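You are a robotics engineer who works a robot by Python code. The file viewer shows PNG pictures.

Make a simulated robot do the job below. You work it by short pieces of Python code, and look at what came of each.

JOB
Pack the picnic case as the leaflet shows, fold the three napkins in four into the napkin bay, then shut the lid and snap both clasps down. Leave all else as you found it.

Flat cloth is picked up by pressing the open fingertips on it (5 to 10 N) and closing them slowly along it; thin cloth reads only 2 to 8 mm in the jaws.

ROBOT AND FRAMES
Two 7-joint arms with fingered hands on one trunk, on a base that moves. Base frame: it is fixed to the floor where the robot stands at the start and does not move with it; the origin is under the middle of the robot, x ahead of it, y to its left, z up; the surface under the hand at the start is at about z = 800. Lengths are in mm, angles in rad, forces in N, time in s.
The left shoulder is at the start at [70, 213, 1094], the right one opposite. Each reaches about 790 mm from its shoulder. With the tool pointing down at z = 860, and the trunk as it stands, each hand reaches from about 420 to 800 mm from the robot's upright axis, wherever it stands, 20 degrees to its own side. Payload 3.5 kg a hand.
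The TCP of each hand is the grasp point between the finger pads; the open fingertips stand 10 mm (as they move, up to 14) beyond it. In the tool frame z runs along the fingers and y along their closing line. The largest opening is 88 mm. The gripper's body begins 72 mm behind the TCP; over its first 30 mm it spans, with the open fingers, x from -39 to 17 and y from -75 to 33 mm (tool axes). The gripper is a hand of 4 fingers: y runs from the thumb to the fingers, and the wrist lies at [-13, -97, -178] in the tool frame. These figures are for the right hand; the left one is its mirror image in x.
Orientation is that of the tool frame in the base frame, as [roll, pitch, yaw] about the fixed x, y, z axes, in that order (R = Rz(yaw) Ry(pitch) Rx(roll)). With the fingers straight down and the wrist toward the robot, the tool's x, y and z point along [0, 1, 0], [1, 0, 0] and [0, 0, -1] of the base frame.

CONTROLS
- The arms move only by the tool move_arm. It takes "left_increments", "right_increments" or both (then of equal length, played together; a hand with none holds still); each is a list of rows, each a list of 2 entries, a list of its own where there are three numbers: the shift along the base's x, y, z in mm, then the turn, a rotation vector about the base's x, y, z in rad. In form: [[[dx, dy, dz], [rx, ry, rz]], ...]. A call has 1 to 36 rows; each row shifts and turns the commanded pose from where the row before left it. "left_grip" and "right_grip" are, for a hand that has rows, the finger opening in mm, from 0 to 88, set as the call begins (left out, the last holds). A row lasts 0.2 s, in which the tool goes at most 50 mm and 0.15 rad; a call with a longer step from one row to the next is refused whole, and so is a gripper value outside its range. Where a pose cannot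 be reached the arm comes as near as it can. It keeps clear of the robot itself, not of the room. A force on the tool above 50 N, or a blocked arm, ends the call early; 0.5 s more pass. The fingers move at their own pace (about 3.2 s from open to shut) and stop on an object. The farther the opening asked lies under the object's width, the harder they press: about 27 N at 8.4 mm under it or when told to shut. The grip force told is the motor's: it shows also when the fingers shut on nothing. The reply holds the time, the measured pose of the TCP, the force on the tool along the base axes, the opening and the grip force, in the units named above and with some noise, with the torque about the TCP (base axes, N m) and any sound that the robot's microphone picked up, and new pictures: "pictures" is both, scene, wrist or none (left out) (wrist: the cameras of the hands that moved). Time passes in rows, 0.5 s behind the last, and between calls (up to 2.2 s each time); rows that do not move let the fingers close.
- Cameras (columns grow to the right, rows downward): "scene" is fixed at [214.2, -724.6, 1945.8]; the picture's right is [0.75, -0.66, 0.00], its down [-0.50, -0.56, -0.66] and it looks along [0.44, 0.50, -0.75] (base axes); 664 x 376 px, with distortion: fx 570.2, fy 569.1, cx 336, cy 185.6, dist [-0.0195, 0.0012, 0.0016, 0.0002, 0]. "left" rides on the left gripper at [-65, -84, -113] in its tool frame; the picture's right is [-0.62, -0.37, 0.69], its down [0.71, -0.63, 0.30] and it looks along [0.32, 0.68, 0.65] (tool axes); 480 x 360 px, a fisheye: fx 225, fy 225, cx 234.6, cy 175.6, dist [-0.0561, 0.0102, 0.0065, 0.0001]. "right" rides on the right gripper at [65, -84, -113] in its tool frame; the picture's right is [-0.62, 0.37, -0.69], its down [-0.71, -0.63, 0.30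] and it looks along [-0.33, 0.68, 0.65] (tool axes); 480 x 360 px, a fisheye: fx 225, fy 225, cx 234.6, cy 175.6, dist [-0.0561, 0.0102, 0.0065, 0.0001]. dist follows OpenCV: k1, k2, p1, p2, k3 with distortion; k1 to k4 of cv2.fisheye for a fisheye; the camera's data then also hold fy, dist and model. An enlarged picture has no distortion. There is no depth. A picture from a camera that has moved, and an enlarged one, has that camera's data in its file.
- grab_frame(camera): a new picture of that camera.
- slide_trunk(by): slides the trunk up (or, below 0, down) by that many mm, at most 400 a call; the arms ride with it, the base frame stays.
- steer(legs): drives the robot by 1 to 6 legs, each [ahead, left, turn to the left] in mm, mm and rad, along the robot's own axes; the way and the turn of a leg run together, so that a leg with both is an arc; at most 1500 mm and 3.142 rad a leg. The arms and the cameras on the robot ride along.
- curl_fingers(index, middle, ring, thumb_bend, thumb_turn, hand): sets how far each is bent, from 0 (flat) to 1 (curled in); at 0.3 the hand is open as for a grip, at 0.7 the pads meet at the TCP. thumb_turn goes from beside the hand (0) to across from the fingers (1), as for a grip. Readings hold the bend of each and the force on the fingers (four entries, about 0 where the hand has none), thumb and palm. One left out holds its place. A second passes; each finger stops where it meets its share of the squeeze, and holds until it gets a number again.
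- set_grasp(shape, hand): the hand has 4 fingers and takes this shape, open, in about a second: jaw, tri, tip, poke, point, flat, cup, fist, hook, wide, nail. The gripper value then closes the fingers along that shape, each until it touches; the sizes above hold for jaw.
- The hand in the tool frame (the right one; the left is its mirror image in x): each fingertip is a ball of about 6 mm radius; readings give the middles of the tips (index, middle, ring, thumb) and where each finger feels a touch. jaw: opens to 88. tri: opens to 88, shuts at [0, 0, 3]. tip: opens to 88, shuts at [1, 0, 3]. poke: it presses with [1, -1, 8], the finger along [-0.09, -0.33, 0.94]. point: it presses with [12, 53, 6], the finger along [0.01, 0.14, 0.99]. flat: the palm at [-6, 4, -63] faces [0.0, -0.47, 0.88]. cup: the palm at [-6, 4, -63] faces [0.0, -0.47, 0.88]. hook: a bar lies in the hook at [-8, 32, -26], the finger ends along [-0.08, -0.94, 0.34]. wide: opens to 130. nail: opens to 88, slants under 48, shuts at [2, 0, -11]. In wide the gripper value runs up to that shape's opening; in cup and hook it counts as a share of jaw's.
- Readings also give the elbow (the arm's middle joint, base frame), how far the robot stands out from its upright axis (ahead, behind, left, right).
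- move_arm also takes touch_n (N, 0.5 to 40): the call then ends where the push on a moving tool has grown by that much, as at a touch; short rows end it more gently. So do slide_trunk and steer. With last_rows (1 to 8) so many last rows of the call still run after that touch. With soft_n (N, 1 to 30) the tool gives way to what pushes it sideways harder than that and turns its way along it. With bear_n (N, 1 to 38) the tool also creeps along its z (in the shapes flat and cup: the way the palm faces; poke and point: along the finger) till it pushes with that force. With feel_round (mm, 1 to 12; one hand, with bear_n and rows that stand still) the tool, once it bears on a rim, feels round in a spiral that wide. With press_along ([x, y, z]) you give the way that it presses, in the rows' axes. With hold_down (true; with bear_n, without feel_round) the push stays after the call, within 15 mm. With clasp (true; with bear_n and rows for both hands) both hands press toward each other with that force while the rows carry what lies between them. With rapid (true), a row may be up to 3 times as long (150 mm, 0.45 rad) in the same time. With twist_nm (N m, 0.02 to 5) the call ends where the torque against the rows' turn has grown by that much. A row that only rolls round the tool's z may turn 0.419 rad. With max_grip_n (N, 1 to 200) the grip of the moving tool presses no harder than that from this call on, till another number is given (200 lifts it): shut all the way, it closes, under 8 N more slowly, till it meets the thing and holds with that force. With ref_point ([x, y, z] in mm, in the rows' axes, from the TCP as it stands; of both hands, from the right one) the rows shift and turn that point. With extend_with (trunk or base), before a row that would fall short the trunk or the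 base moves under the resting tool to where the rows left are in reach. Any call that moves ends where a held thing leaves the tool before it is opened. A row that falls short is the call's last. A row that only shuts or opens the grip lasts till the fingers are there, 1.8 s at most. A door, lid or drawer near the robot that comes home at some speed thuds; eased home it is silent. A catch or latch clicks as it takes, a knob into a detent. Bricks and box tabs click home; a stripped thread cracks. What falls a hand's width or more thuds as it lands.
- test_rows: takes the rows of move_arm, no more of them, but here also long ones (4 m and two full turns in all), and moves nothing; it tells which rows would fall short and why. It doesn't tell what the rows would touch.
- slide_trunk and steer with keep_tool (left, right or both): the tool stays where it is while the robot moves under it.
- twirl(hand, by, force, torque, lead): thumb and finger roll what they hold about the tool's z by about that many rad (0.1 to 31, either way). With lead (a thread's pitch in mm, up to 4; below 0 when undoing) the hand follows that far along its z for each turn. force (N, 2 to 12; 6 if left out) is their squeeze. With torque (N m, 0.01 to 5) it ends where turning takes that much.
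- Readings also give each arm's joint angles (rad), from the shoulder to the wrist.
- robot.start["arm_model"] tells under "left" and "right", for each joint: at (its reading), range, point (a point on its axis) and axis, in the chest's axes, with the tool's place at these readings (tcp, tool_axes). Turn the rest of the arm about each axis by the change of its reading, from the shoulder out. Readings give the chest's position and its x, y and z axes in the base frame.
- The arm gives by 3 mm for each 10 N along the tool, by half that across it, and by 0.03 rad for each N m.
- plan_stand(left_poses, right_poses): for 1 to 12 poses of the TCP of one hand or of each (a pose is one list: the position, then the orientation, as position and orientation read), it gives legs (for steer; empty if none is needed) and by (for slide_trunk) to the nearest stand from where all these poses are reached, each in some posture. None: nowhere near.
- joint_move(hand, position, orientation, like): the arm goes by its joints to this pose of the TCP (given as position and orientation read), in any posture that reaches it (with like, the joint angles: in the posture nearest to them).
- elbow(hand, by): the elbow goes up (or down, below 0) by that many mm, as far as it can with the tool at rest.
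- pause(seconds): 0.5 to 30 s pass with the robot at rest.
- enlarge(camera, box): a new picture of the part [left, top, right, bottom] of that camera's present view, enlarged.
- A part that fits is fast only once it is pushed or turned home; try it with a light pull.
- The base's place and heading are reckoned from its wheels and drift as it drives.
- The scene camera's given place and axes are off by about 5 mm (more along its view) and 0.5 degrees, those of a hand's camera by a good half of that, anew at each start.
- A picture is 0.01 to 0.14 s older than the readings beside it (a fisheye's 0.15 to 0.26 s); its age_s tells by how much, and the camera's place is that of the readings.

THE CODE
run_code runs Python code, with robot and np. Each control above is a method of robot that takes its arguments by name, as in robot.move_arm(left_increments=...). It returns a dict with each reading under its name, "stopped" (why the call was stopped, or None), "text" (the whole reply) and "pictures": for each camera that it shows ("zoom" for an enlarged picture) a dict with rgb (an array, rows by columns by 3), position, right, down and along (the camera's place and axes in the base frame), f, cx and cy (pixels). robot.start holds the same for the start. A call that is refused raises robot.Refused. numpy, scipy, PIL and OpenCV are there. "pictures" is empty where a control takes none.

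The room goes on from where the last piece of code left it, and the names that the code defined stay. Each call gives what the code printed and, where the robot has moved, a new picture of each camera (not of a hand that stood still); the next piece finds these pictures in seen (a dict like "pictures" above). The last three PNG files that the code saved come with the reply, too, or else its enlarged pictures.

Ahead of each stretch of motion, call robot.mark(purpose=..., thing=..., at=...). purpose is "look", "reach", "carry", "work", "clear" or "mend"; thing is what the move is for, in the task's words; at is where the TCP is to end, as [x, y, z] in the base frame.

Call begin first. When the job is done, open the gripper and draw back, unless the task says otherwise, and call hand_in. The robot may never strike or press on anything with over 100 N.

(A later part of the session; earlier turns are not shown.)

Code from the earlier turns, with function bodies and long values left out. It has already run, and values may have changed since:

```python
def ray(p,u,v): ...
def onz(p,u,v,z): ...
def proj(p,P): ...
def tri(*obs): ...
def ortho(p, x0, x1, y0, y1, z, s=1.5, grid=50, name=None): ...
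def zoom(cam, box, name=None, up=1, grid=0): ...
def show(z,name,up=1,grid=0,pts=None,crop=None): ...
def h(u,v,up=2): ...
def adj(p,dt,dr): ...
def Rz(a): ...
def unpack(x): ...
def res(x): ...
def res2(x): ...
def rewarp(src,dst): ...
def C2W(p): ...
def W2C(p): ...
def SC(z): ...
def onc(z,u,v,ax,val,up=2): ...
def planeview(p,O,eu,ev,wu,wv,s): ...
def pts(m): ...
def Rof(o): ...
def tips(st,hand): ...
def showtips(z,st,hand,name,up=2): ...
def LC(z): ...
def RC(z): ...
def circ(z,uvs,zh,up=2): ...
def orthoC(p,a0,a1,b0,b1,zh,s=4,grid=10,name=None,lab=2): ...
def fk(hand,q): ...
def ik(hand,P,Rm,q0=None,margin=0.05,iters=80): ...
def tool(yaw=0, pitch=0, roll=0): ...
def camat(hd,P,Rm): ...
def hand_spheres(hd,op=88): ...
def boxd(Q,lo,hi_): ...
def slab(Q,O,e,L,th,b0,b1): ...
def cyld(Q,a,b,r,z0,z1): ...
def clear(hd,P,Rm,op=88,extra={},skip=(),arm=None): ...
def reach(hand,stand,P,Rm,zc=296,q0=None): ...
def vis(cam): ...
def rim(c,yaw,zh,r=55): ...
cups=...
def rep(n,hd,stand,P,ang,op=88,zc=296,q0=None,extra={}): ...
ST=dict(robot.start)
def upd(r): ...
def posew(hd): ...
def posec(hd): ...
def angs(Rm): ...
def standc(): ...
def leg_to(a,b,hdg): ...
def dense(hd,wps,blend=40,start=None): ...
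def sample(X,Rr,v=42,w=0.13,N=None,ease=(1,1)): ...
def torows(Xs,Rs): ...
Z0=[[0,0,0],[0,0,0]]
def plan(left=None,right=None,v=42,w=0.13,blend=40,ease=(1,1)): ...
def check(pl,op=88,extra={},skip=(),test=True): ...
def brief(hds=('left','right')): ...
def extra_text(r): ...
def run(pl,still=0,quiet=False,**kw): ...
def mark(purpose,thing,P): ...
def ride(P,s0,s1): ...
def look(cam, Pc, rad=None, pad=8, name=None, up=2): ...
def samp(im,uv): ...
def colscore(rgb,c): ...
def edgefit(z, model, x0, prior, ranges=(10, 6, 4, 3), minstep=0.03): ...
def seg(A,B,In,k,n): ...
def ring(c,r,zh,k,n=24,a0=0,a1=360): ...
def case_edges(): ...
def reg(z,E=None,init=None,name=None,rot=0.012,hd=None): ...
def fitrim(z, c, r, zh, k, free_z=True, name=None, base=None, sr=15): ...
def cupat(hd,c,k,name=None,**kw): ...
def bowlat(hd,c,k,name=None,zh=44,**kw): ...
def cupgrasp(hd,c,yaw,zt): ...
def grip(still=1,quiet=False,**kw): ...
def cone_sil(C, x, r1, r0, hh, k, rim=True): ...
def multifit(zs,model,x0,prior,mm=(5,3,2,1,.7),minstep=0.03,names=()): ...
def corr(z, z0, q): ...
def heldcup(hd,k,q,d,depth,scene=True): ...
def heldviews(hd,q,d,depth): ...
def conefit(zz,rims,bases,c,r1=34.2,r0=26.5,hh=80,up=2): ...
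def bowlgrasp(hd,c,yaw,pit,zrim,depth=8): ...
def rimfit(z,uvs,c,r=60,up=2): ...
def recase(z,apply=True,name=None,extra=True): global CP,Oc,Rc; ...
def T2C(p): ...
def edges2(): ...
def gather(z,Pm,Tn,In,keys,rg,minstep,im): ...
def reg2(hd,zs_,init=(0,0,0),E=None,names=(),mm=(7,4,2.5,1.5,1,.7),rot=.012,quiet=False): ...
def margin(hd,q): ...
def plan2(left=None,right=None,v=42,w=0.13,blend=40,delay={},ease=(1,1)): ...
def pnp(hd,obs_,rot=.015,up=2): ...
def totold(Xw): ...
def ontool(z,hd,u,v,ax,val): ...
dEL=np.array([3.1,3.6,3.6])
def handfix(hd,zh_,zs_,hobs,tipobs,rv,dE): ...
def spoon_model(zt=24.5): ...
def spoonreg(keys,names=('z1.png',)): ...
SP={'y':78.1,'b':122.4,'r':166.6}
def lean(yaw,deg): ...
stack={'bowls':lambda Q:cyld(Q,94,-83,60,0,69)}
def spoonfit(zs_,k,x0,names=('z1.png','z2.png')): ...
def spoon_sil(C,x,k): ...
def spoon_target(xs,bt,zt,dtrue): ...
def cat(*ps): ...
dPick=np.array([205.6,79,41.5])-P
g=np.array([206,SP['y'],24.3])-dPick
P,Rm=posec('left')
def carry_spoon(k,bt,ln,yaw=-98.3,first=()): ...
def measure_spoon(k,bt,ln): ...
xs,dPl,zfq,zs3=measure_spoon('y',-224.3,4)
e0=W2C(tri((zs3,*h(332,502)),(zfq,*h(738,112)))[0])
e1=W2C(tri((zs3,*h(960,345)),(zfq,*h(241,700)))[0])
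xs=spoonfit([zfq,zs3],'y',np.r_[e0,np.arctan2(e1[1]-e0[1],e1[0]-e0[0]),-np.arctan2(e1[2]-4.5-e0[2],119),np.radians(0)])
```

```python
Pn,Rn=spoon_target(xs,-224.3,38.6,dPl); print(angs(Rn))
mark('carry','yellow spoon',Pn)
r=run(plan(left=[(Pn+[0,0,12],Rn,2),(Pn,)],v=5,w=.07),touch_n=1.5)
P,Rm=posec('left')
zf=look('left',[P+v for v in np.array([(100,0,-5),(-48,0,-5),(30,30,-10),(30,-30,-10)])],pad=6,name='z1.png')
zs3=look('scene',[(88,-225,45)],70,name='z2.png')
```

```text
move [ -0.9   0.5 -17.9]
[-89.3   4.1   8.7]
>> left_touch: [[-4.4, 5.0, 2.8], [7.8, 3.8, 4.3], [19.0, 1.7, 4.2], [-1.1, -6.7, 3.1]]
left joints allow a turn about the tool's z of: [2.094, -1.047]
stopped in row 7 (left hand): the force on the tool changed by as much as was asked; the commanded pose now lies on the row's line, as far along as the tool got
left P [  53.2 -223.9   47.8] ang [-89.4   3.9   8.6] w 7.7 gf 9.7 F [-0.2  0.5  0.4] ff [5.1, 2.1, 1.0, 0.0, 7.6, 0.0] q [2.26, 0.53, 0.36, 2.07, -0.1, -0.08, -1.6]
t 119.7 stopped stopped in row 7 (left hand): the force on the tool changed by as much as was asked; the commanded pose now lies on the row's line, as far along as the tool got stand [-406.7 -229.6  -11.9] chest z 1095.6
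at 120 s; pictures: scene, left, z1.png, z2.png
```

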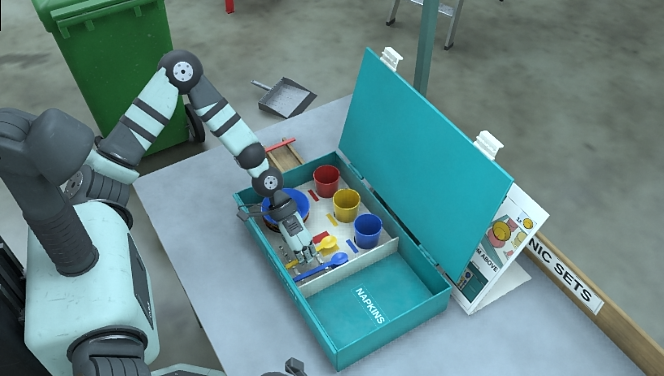

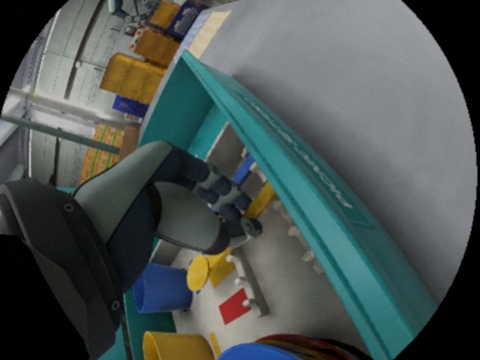

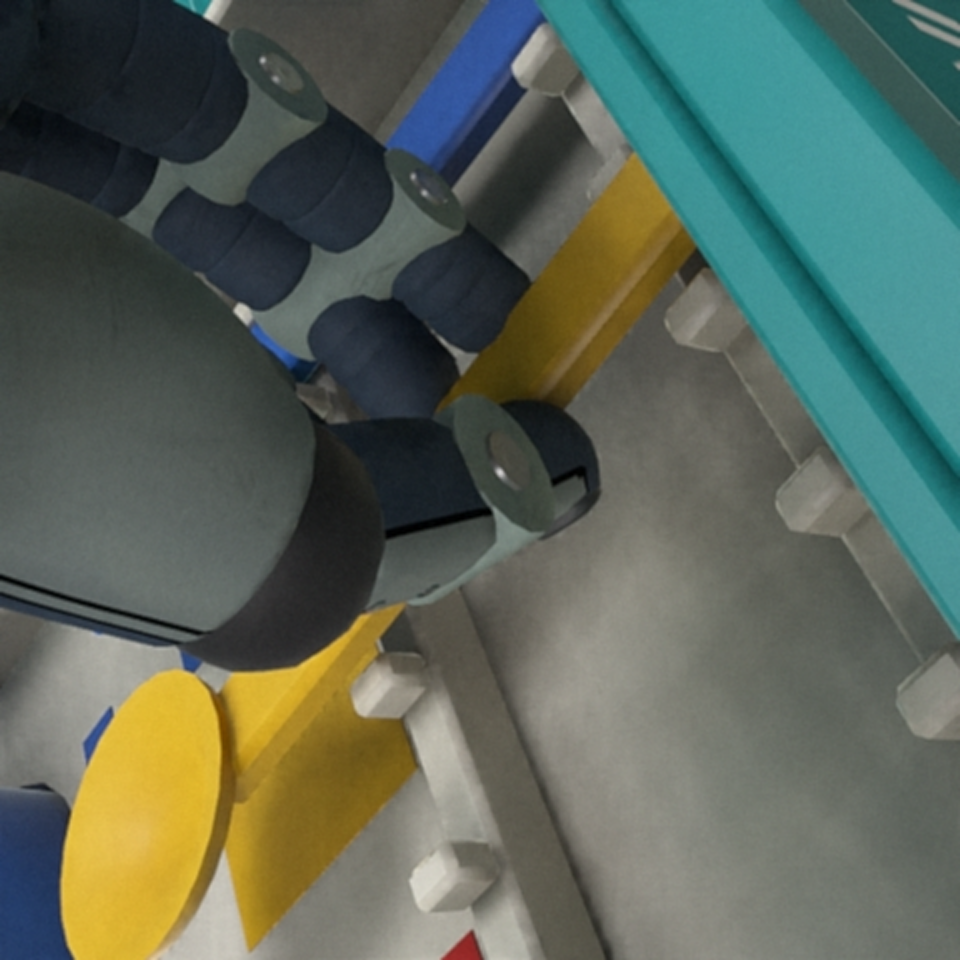

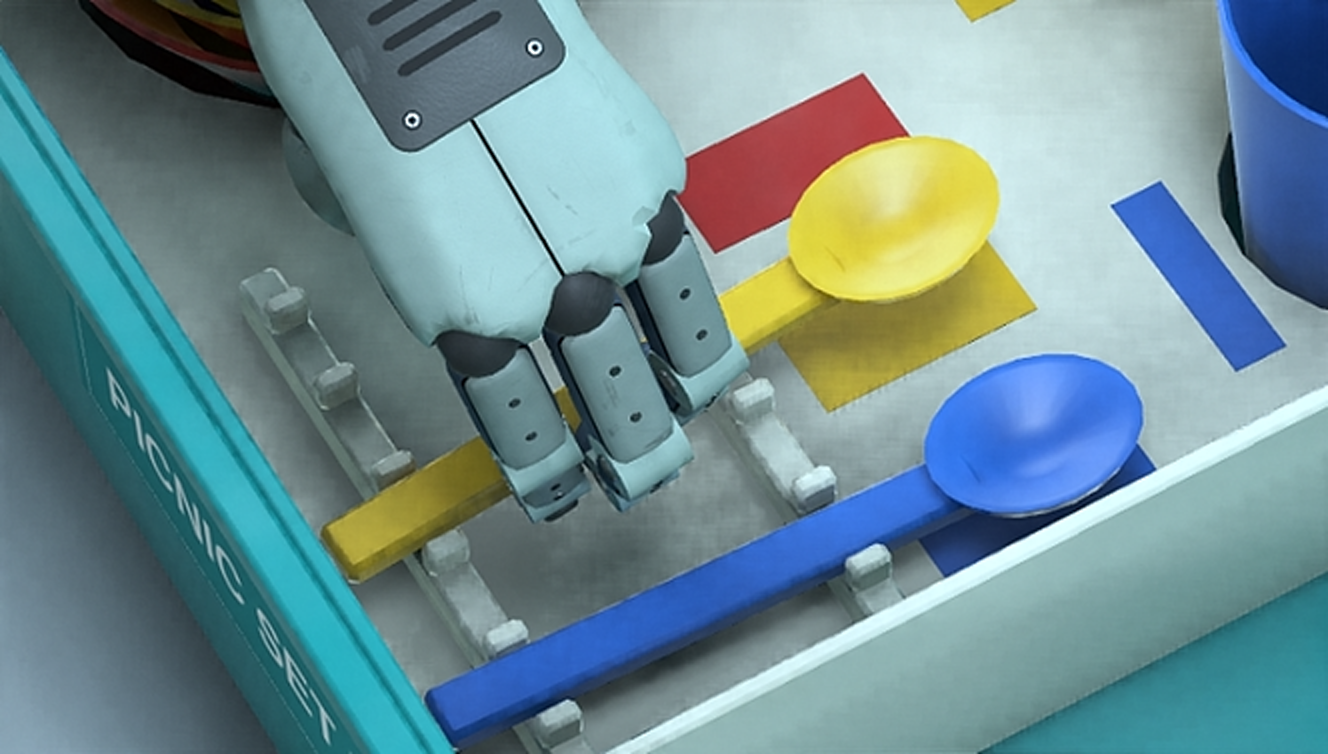

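```python
def spoon_now(k,x0,bt):
    P,Rm=posec('left')
    zf=look('left',[P+v for v in np.array([(100,0,-5),(-48,0,-5),(30,30,-20),(30,-30,-20)])],pad=6)
    zs3=look('scene',[(88,bt,45)],70)
    zz=[look('left',[(110,-170,27),(195,-200,27),(195,-266,27),(110,-278,27)],pad=3),zf]
    q,dL=reg2('left',zz,dPl-Rm@dEL,rot=.008)
    zfq=corr(zf,None,q); print('true TCP',P+dL+Rm@dEL)
    return spoonfit([zfq,zs3],k,x0),dL+Rm@dEL
xs,dPl=spoon_now('y',np.array([18.5,-224,44,0.02,-.03,0.03]),-225)
```

```text
left true-told at TCP [3.  3.9 5. ] rot [-0.21, 0.2, -0.45] n 70 / 70 med 0.06
true TCP [  59.9 -223.8   49.9]
end [  18.2 -227.1   42.3] ypr [ 3.3 -3.1  2.7] at rails [  35.1 -226.1   43.2] [  98.9 -222.3   46.6] {'n': 73, 'of': 77, 'med': 0.12}
at 120 s; pictures: z1.png, z2.png
```

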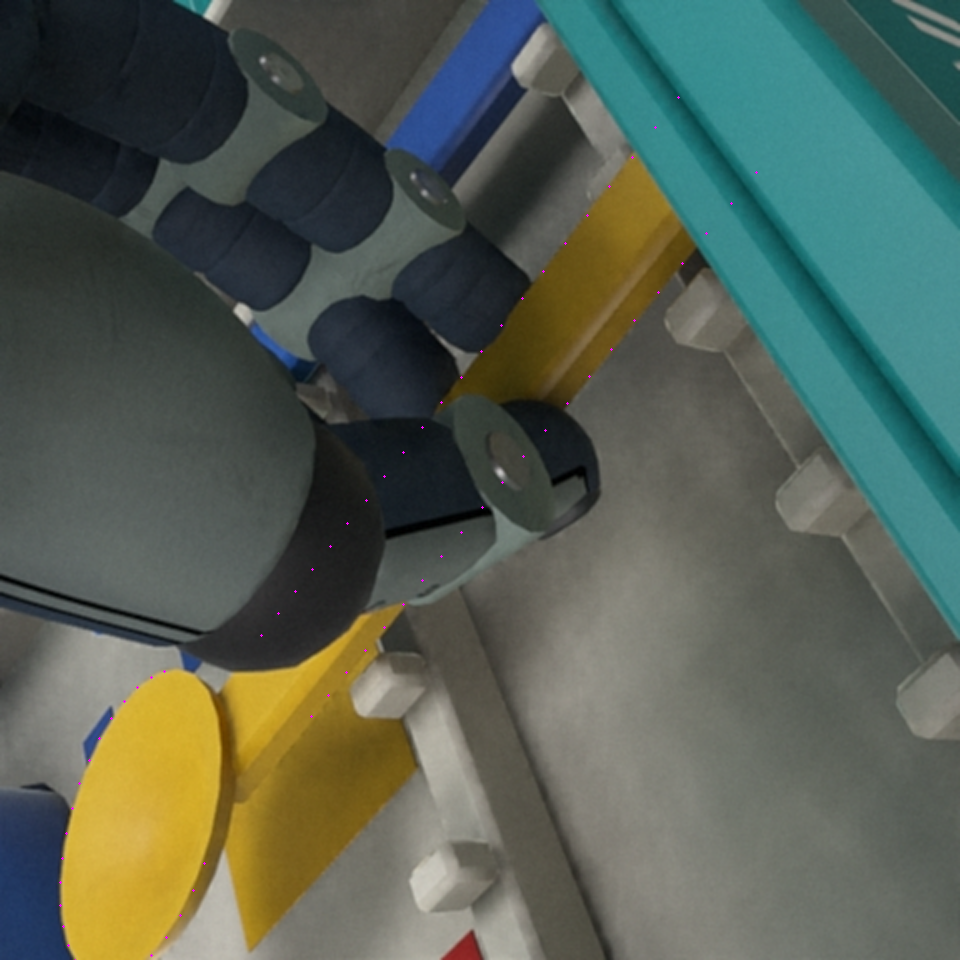

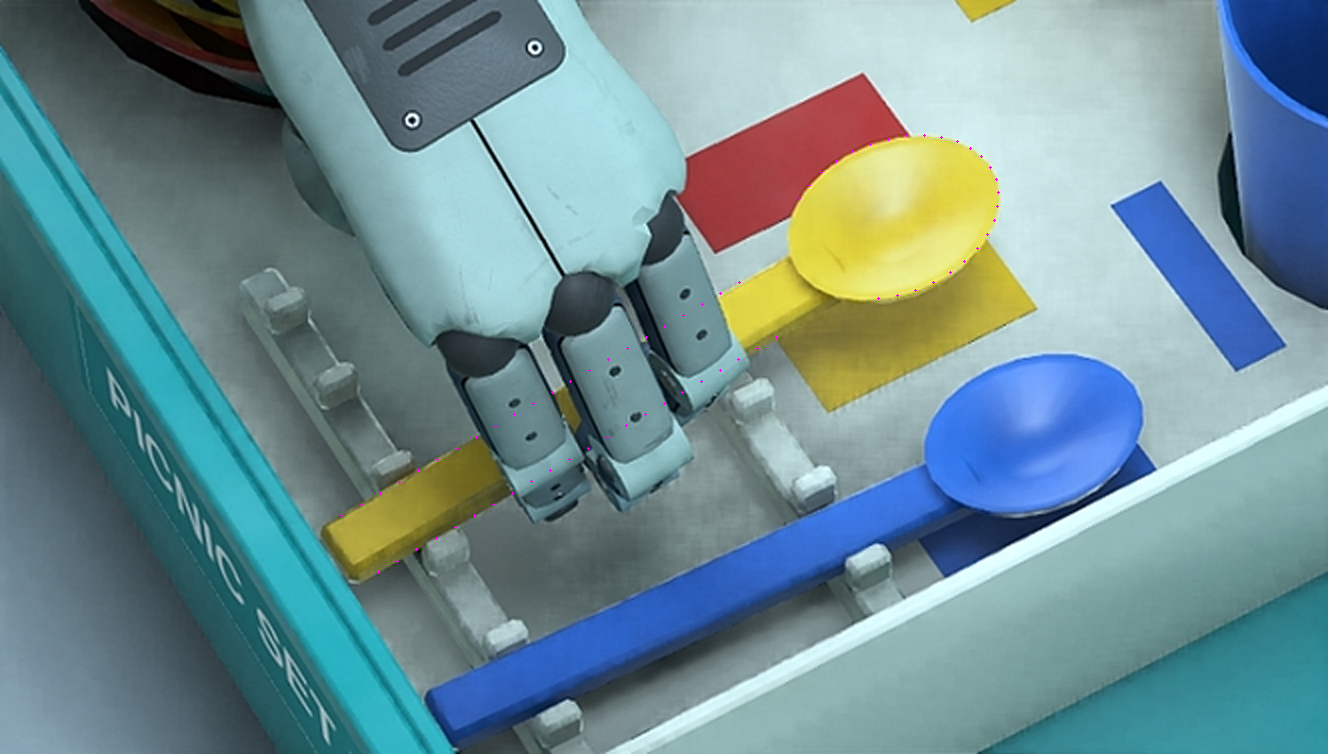

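```python
Pn,Rn=spoon_target(xs,-224.3,38.4,dPl); print(angs(Rn))
r=run(plan(left=[(Pn+[0,0,6],Rn,0),(Pn,)],v=3.5,w=.05),touch_n=2)
xs,dPl=spoon_now('y',np.array([18.5,-224.3,38.5,0,0,0.03]),-225)
```

```text
move [ 0.8  0.3 -6.1]
[-92.5   4.    5.6]
>> left_touch: [[-5.5, 3.8, 7.5], [5.5, 4.2, 8.3], -, [0.5, -3.5, 5.4]]
left joints allow a turn about the tool's z of: [2.094, -5.061]
stopped in row 4 (left hand): the force on the tool changed by as much as was asked; the commanded pose now lies on the row's line, as far along as the tool got
left P [  53.8 -223.    48.2] ang [-92.2   4.2   5.7] w 4.1 gf 4.5 F [-0.3  0.7  2.4] ff [2.2, 1.1, 0.0, 0.0, 3.4, 0.0] q [2.25, 0.53, 0.37, 2.01, -0.11, -0.2, -1.6]
t 121.0 stopped stopped in row 4 (left hand): the force on the tool changed by as much as was asked; the commanded pose now lies on the row's line, as far along as the tool got stand [-406.7 -229.6  -11.9] chest z 1095.5
left true-told at TCP [3.  4.4 5.3] rot [-0.14, 0.3, -0.51] n 93 / 95 med 0.06
true TCP [  60.1 -222.5   50.5]
end [  18.5 -225.4   42.1] ypr [-0.1 -0.1 24. ] at rails [  35.5 -225.4   42.1] [  99.5 -225.6   42.2] {'n': 69, 'of': 79, 'med': 0.1}
at 121 s; pictures: scene, left, z1.png, z2.png
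```

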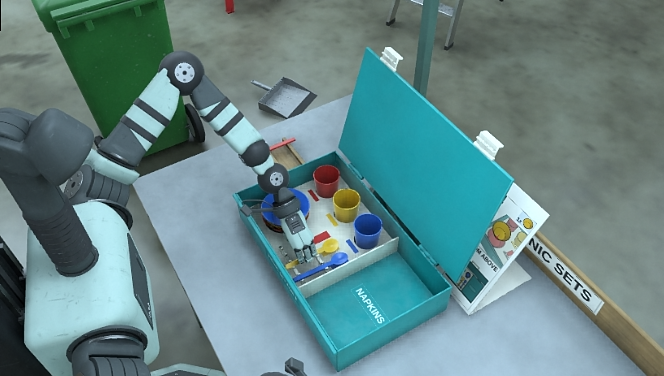

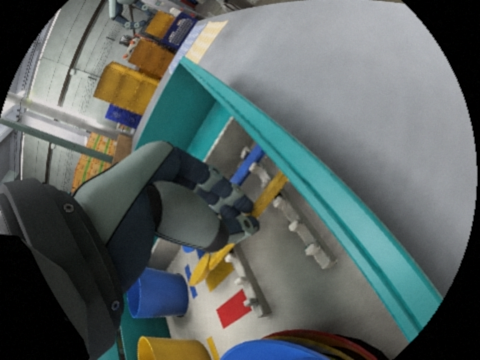

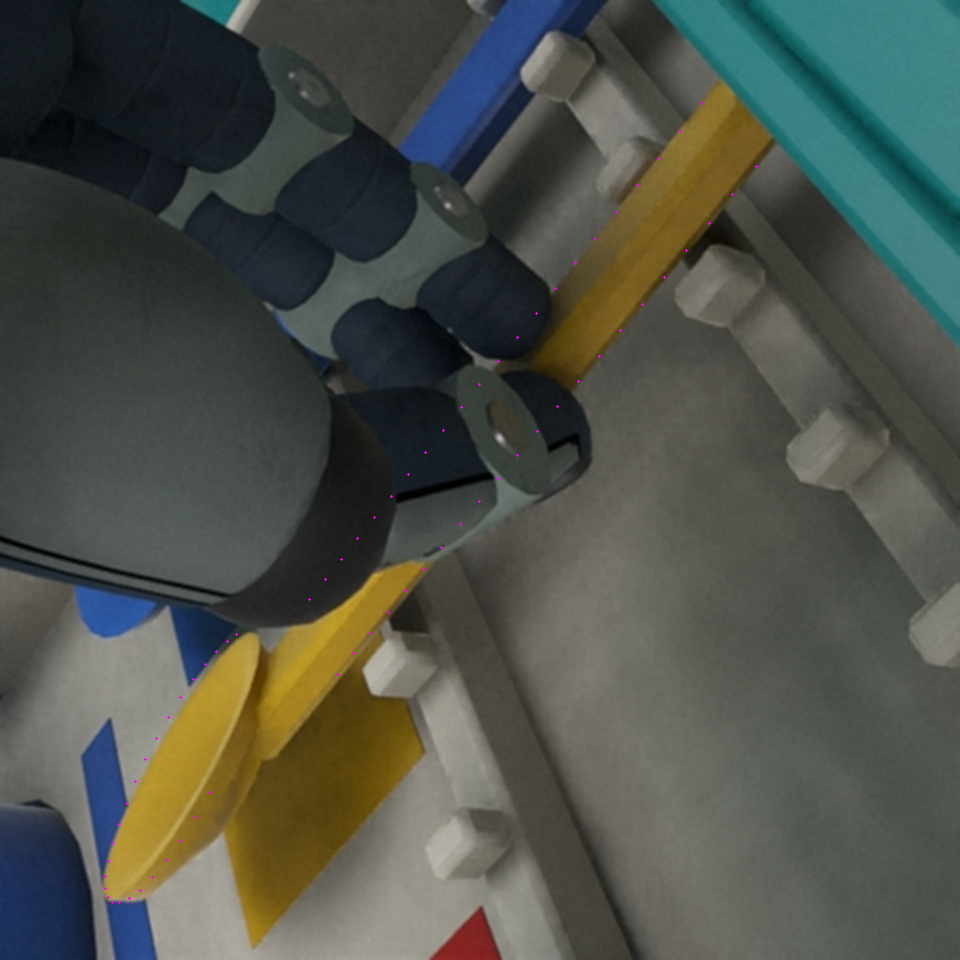

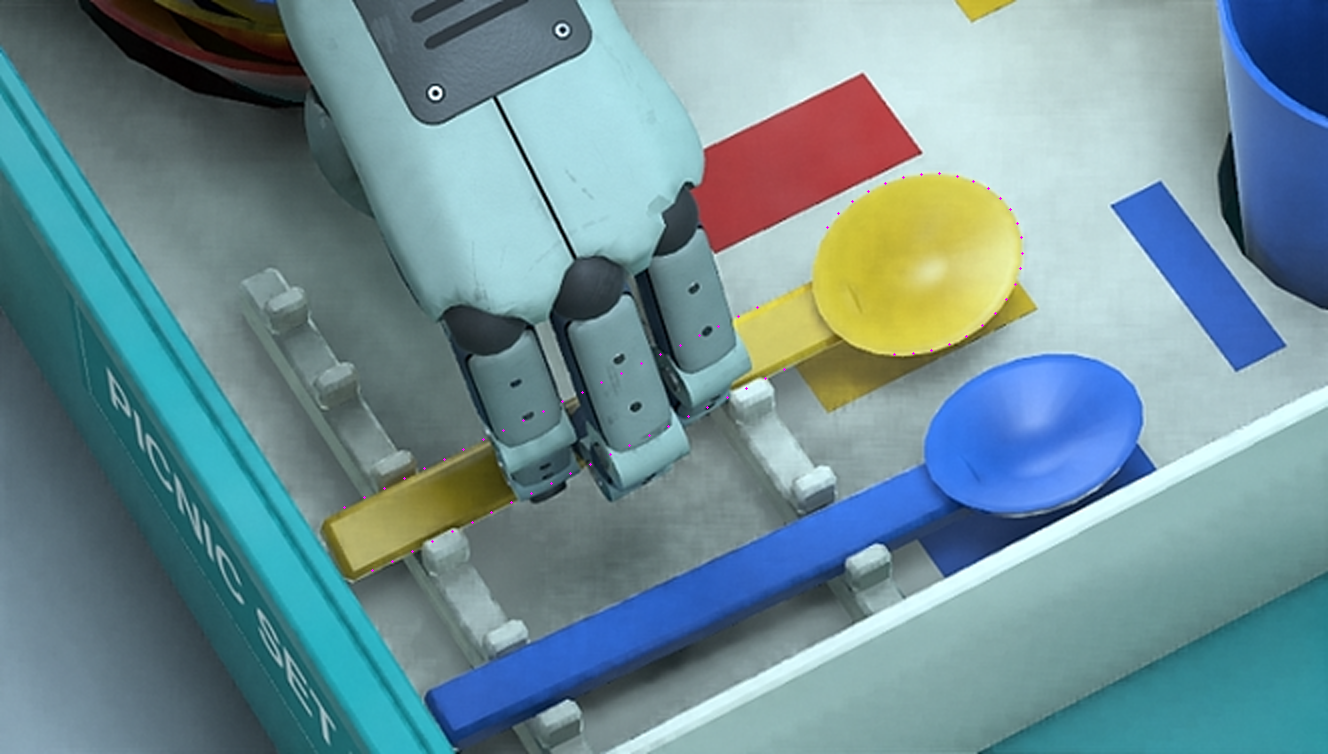

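```python
mark('clear','yellow spoon',posec('left')[0]+[0,0,30])
r=upd(robot.move_arm(left_increments=[[[0,0,1.5],[0,0,0]]]*2+[Z0]*2,left_grip=20)); extra_text(r); brief(['left'])
xs,dPl=spoon_now('y',np.array([18.5,-224.3,39.5,0,0,0.0]),-225)
```

```text
>> left joints allow a turn about the tool's z of: [2.094, -5.061]
left P [  54.1 -223.3   50.3] ang [-92.2   4.1   5.7] w 19.4 gf 0.2 F [-0.3 -0.2 -0.2] ff [0.0, 0.1, 0.0, 0.0, 0.0, 0.0] q [2.26, 0.53, 0.37, 2.02, -0.11, -0.2, -1.6]
t 122.3 stopped None stand [-406.7 -229.6  -11.9] chest z 1095.5
left true-told at TCP [2.7 4.4 6. ] rot [-0.14, 0.38, -0.44] n 81 / 83 med 0.06
true TCP [  60.1 -222.8   53.3]
end [  18.7 -226.5   39.5] ypr [ 1.1 -0.2 -0.3] at rails [  35.7 -226.2   39.5] [  99.6 -225.    39.8] {'n': 82, 'of': 86, 'med': 0.09}
at 122 s; pictures: scene, left, z1.png, z2.png
```

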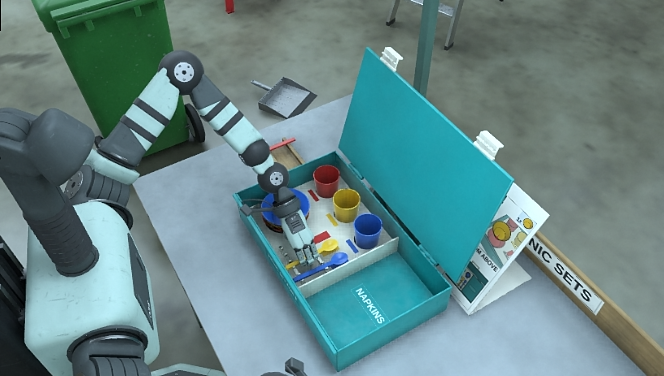

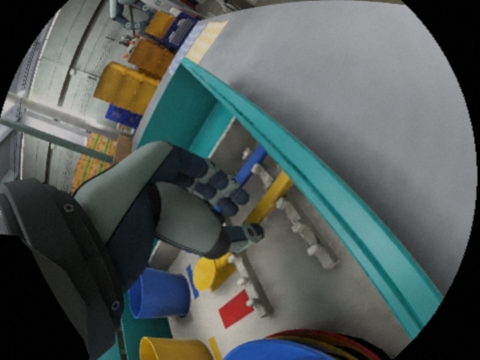

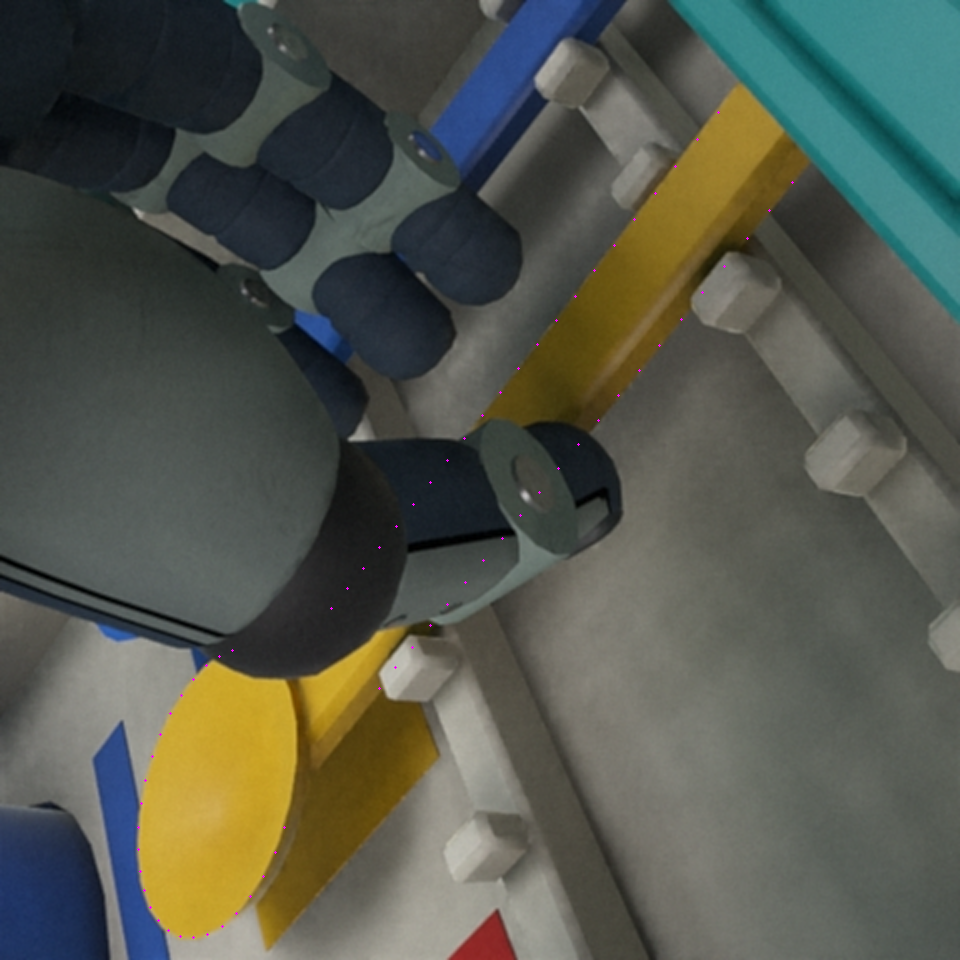

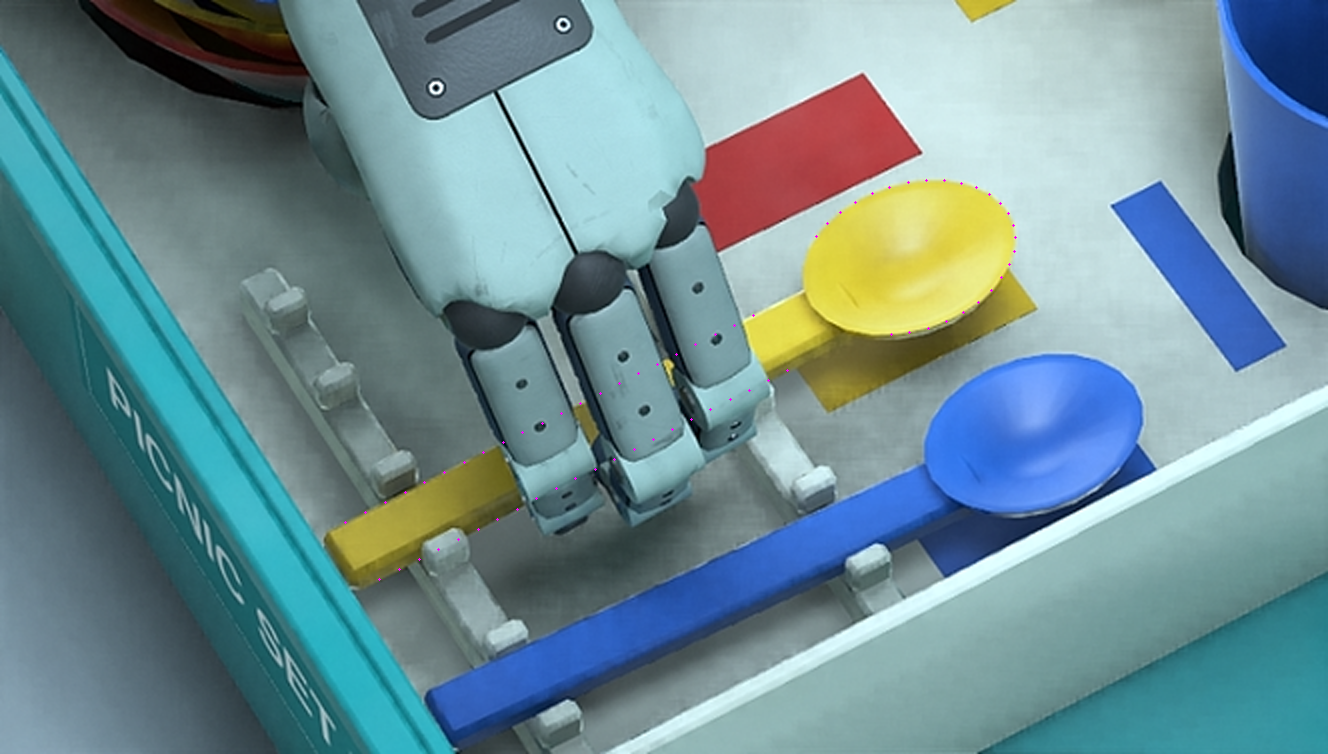

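```python
P,Rm=posec('left')
g=np.array([195.6,171,21.8])
pl=plan(left=[(P+[0,0,30],None,10),(P+[5,10,85],lean(-88,2),40),((95,-80,165),(-5,0,0),80),(g+[-15,-25,120],(75,0,0),45),(g+[0,0,55],(90.8,0,0),20),(g+[0,0,18.6],)],v=40,w=.145)
check(pl,op=20,extra={**cups,**stack},test=False)
mark('reach','red spoon',g)
r=run(pl,left_grip=24)
P,Rm=posec('left')
zf=look('left',[P+v for v in np.array([(45,0,-22),(-60,0,-22),(0,25,0),(0,-25,0)])],pad=6,name='z1.png')
zs3=look('scene',[P+[9.6,-3.8,2]+np.array([-10,0,-5])],45,name='z2.png')
```

```text
left rows 26 ikerr 0 [2.0, 0.4, 0.07, 1.17, 1.0, -0.43, 0.81] {'table': (31, 0, 26), 'front': (35, 5, 1), 'div': (43, 5, 1), 'bowls': (52, 2, 1)}
>> left joints allow a turn about the tool's z of: [2.967, -0.873]
left P [195.8 171.1  40.1] ang [90.6  0.4  0.1] w 24.5 gf 0.1 F [ 0.1 -0.1 -0.3] ff [0.0, 0.0, 0.0, 0.0, 0.1, 0.0] q [2.02, 0.4, 0.05, 1.2, 0.98, -0.42, 0.84]
t 128.0 stopped None stand [-406.7 -229.6  -11.9] chest z 1095.0
at 128 s; pictures: scene, left, z1.png, z2.png
```

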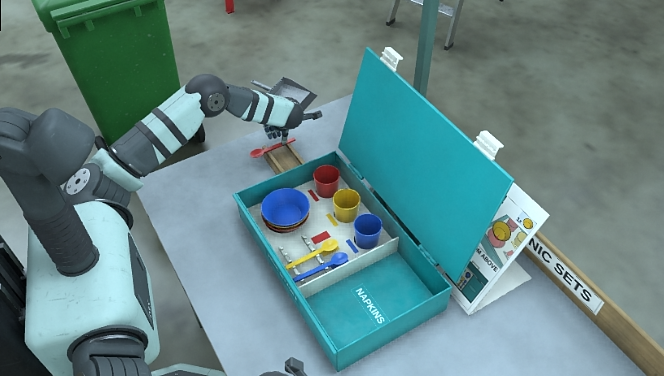

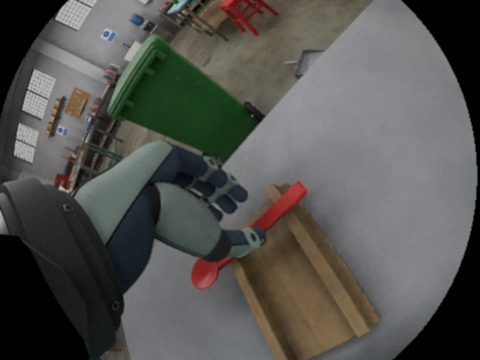

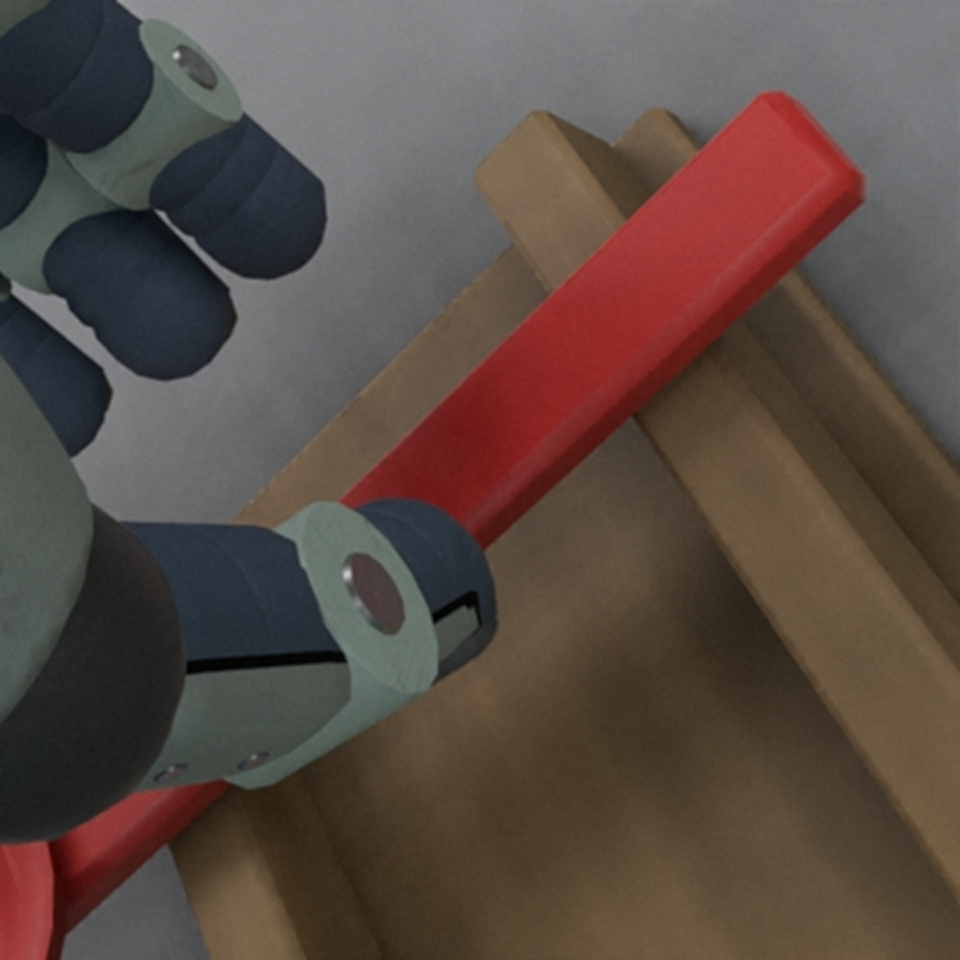

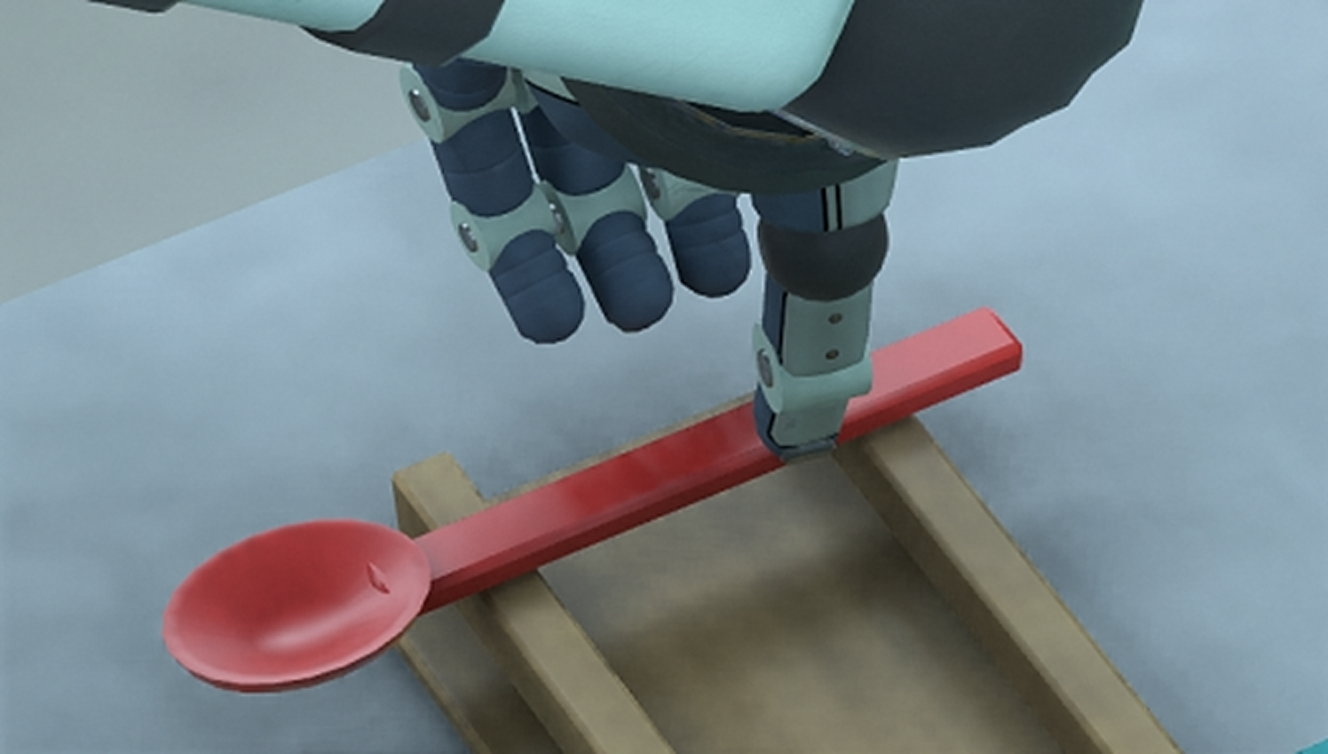

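```python
g=P+[.3,-2,-19]
r=run(plan(left=[(g+[0,0,9],None,4),(g,)],v=9),quiet=True)
r=grip(still=5,left=0,max_grip_n=9)
P,Rm=posec('left')
zs3=look('scene',[P+dPick+[-15,0,0]],50,name='z2.png')
```

```text
>> left joints allow a turn about the tool's z of: [2.967, -0.698]
>> left_touch: [[-5.2, 5.8, 4.1], [8.1, 4.4, 1.6], [23.3, 1.9, -0.4], [-0.3, -7.3, 3.4]]
left joints allow a turn about the tool's z of: [2.967, -0.698]
left P [195.8 169.4  21.5] ang [90.5  0.4  0.1] w 7.2 gf 8.9 F [ 0.1 -0.1  0.4] ff [6.1, 1.0, 1.4, 0.0, 8.4, 0.0] q [1.98, 0.4, 0.06, 1.18, 0.96, -0.41, 0.86]
t 131.2 stopped None stand [-406.7 -229.6  -11.9] chest z 1095.0
at 131 s; pictures: scene, left, z2.png
```

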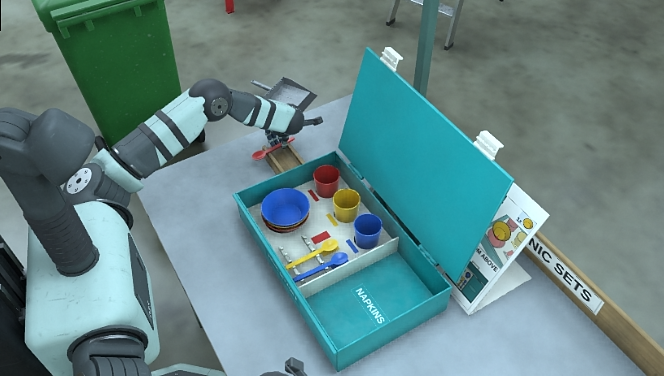

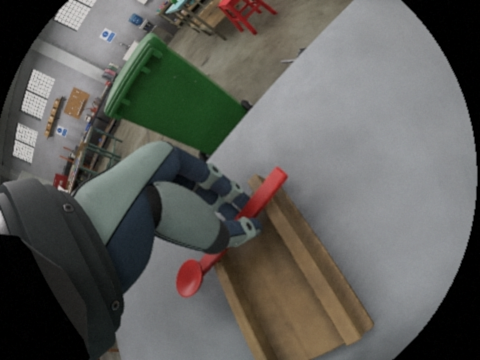

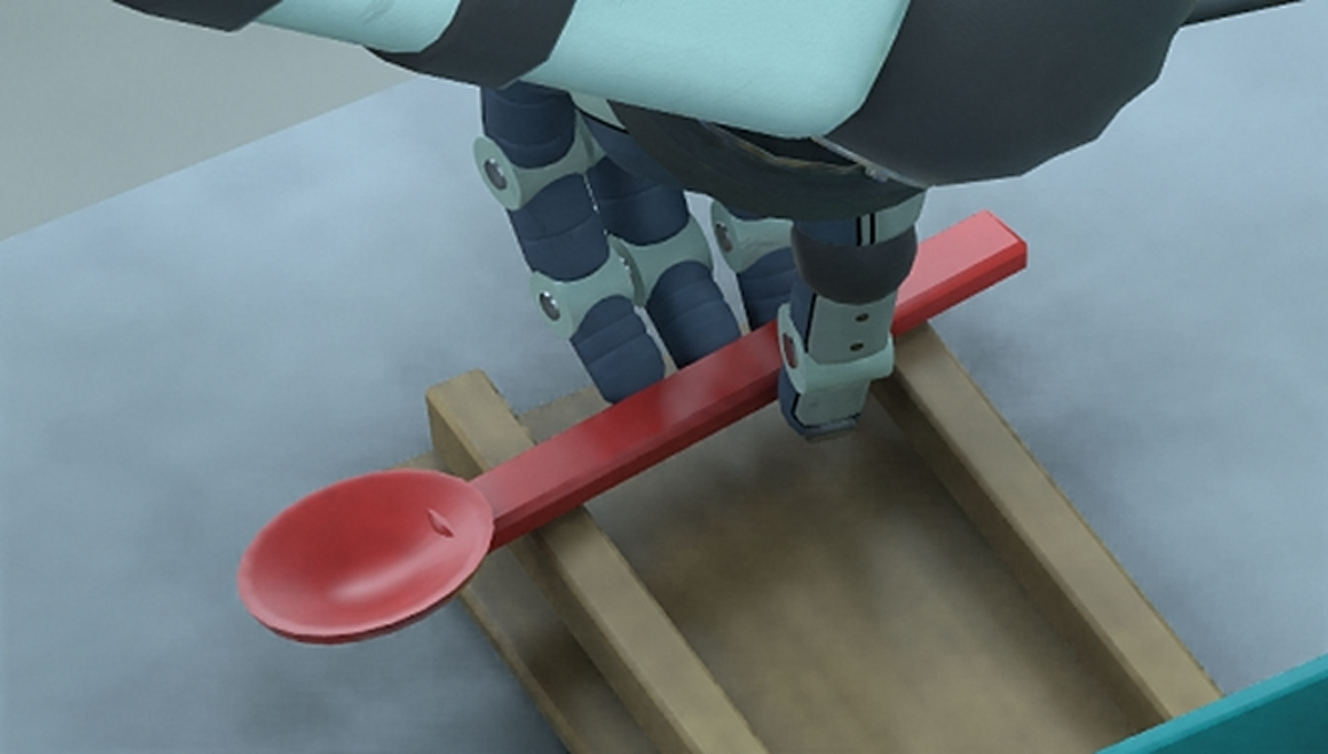

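```python
r=carry_spoon('r',-182.6,0,-98)
xs,dPl,zfq,zs3=measure_spoon('r',-182.6,0)
```

```text
left rows 28 ikerr 0 [2.3, 0.53, 0.31, 1.91, -0.07, -0.49, -1.64] {'bowls': (18, 1, 28), 'front': (33, 6, 28), 'table': (34, 0, 1), 'leftw': (58, 0, 10)}
>> left_touch: [[-4.8, 5.0, 4.1], [8.7, 4.7, 2.3], [23.2, 2.2, 1.4], [1.7, -7.4, 2.1]]
left joints allow a turn about the tool's z of: [1.92, -5.236]
left P [  54.9 -183.    59. ] ang [-97.7  -0.4  -0.2] w 7.2 gf 9.2 F [ 0.1  0.  -0.1] ff [5.9, 0.6, 2.2, 0.1, 8.6, 0.0] q [2.31, 0.55, 0.32, 1.93, -0.04, -0.48, -1.64]
t 137.3 stopped None stand [-406.7 -229.6  -11.9] chest z 1095.0
left true-told at TCP [7.4 2.6 0.6] rot [-0.15, -1.34, -0.72] n 83 / 90 med 0.08
true TCP [  64.9 -184.3   56. ]
end [  20.8 -186.4   50.2] ypr [ 1.2 -3.   2.7] at rails [  37.8 -186.1   51.1] [ 101.7 -184.7   54.5] {'n': 59, 'of': 76, 'med': 0.24}
at 137 s; pictures: scene, left, z3.png, z1.png, z2.png
```

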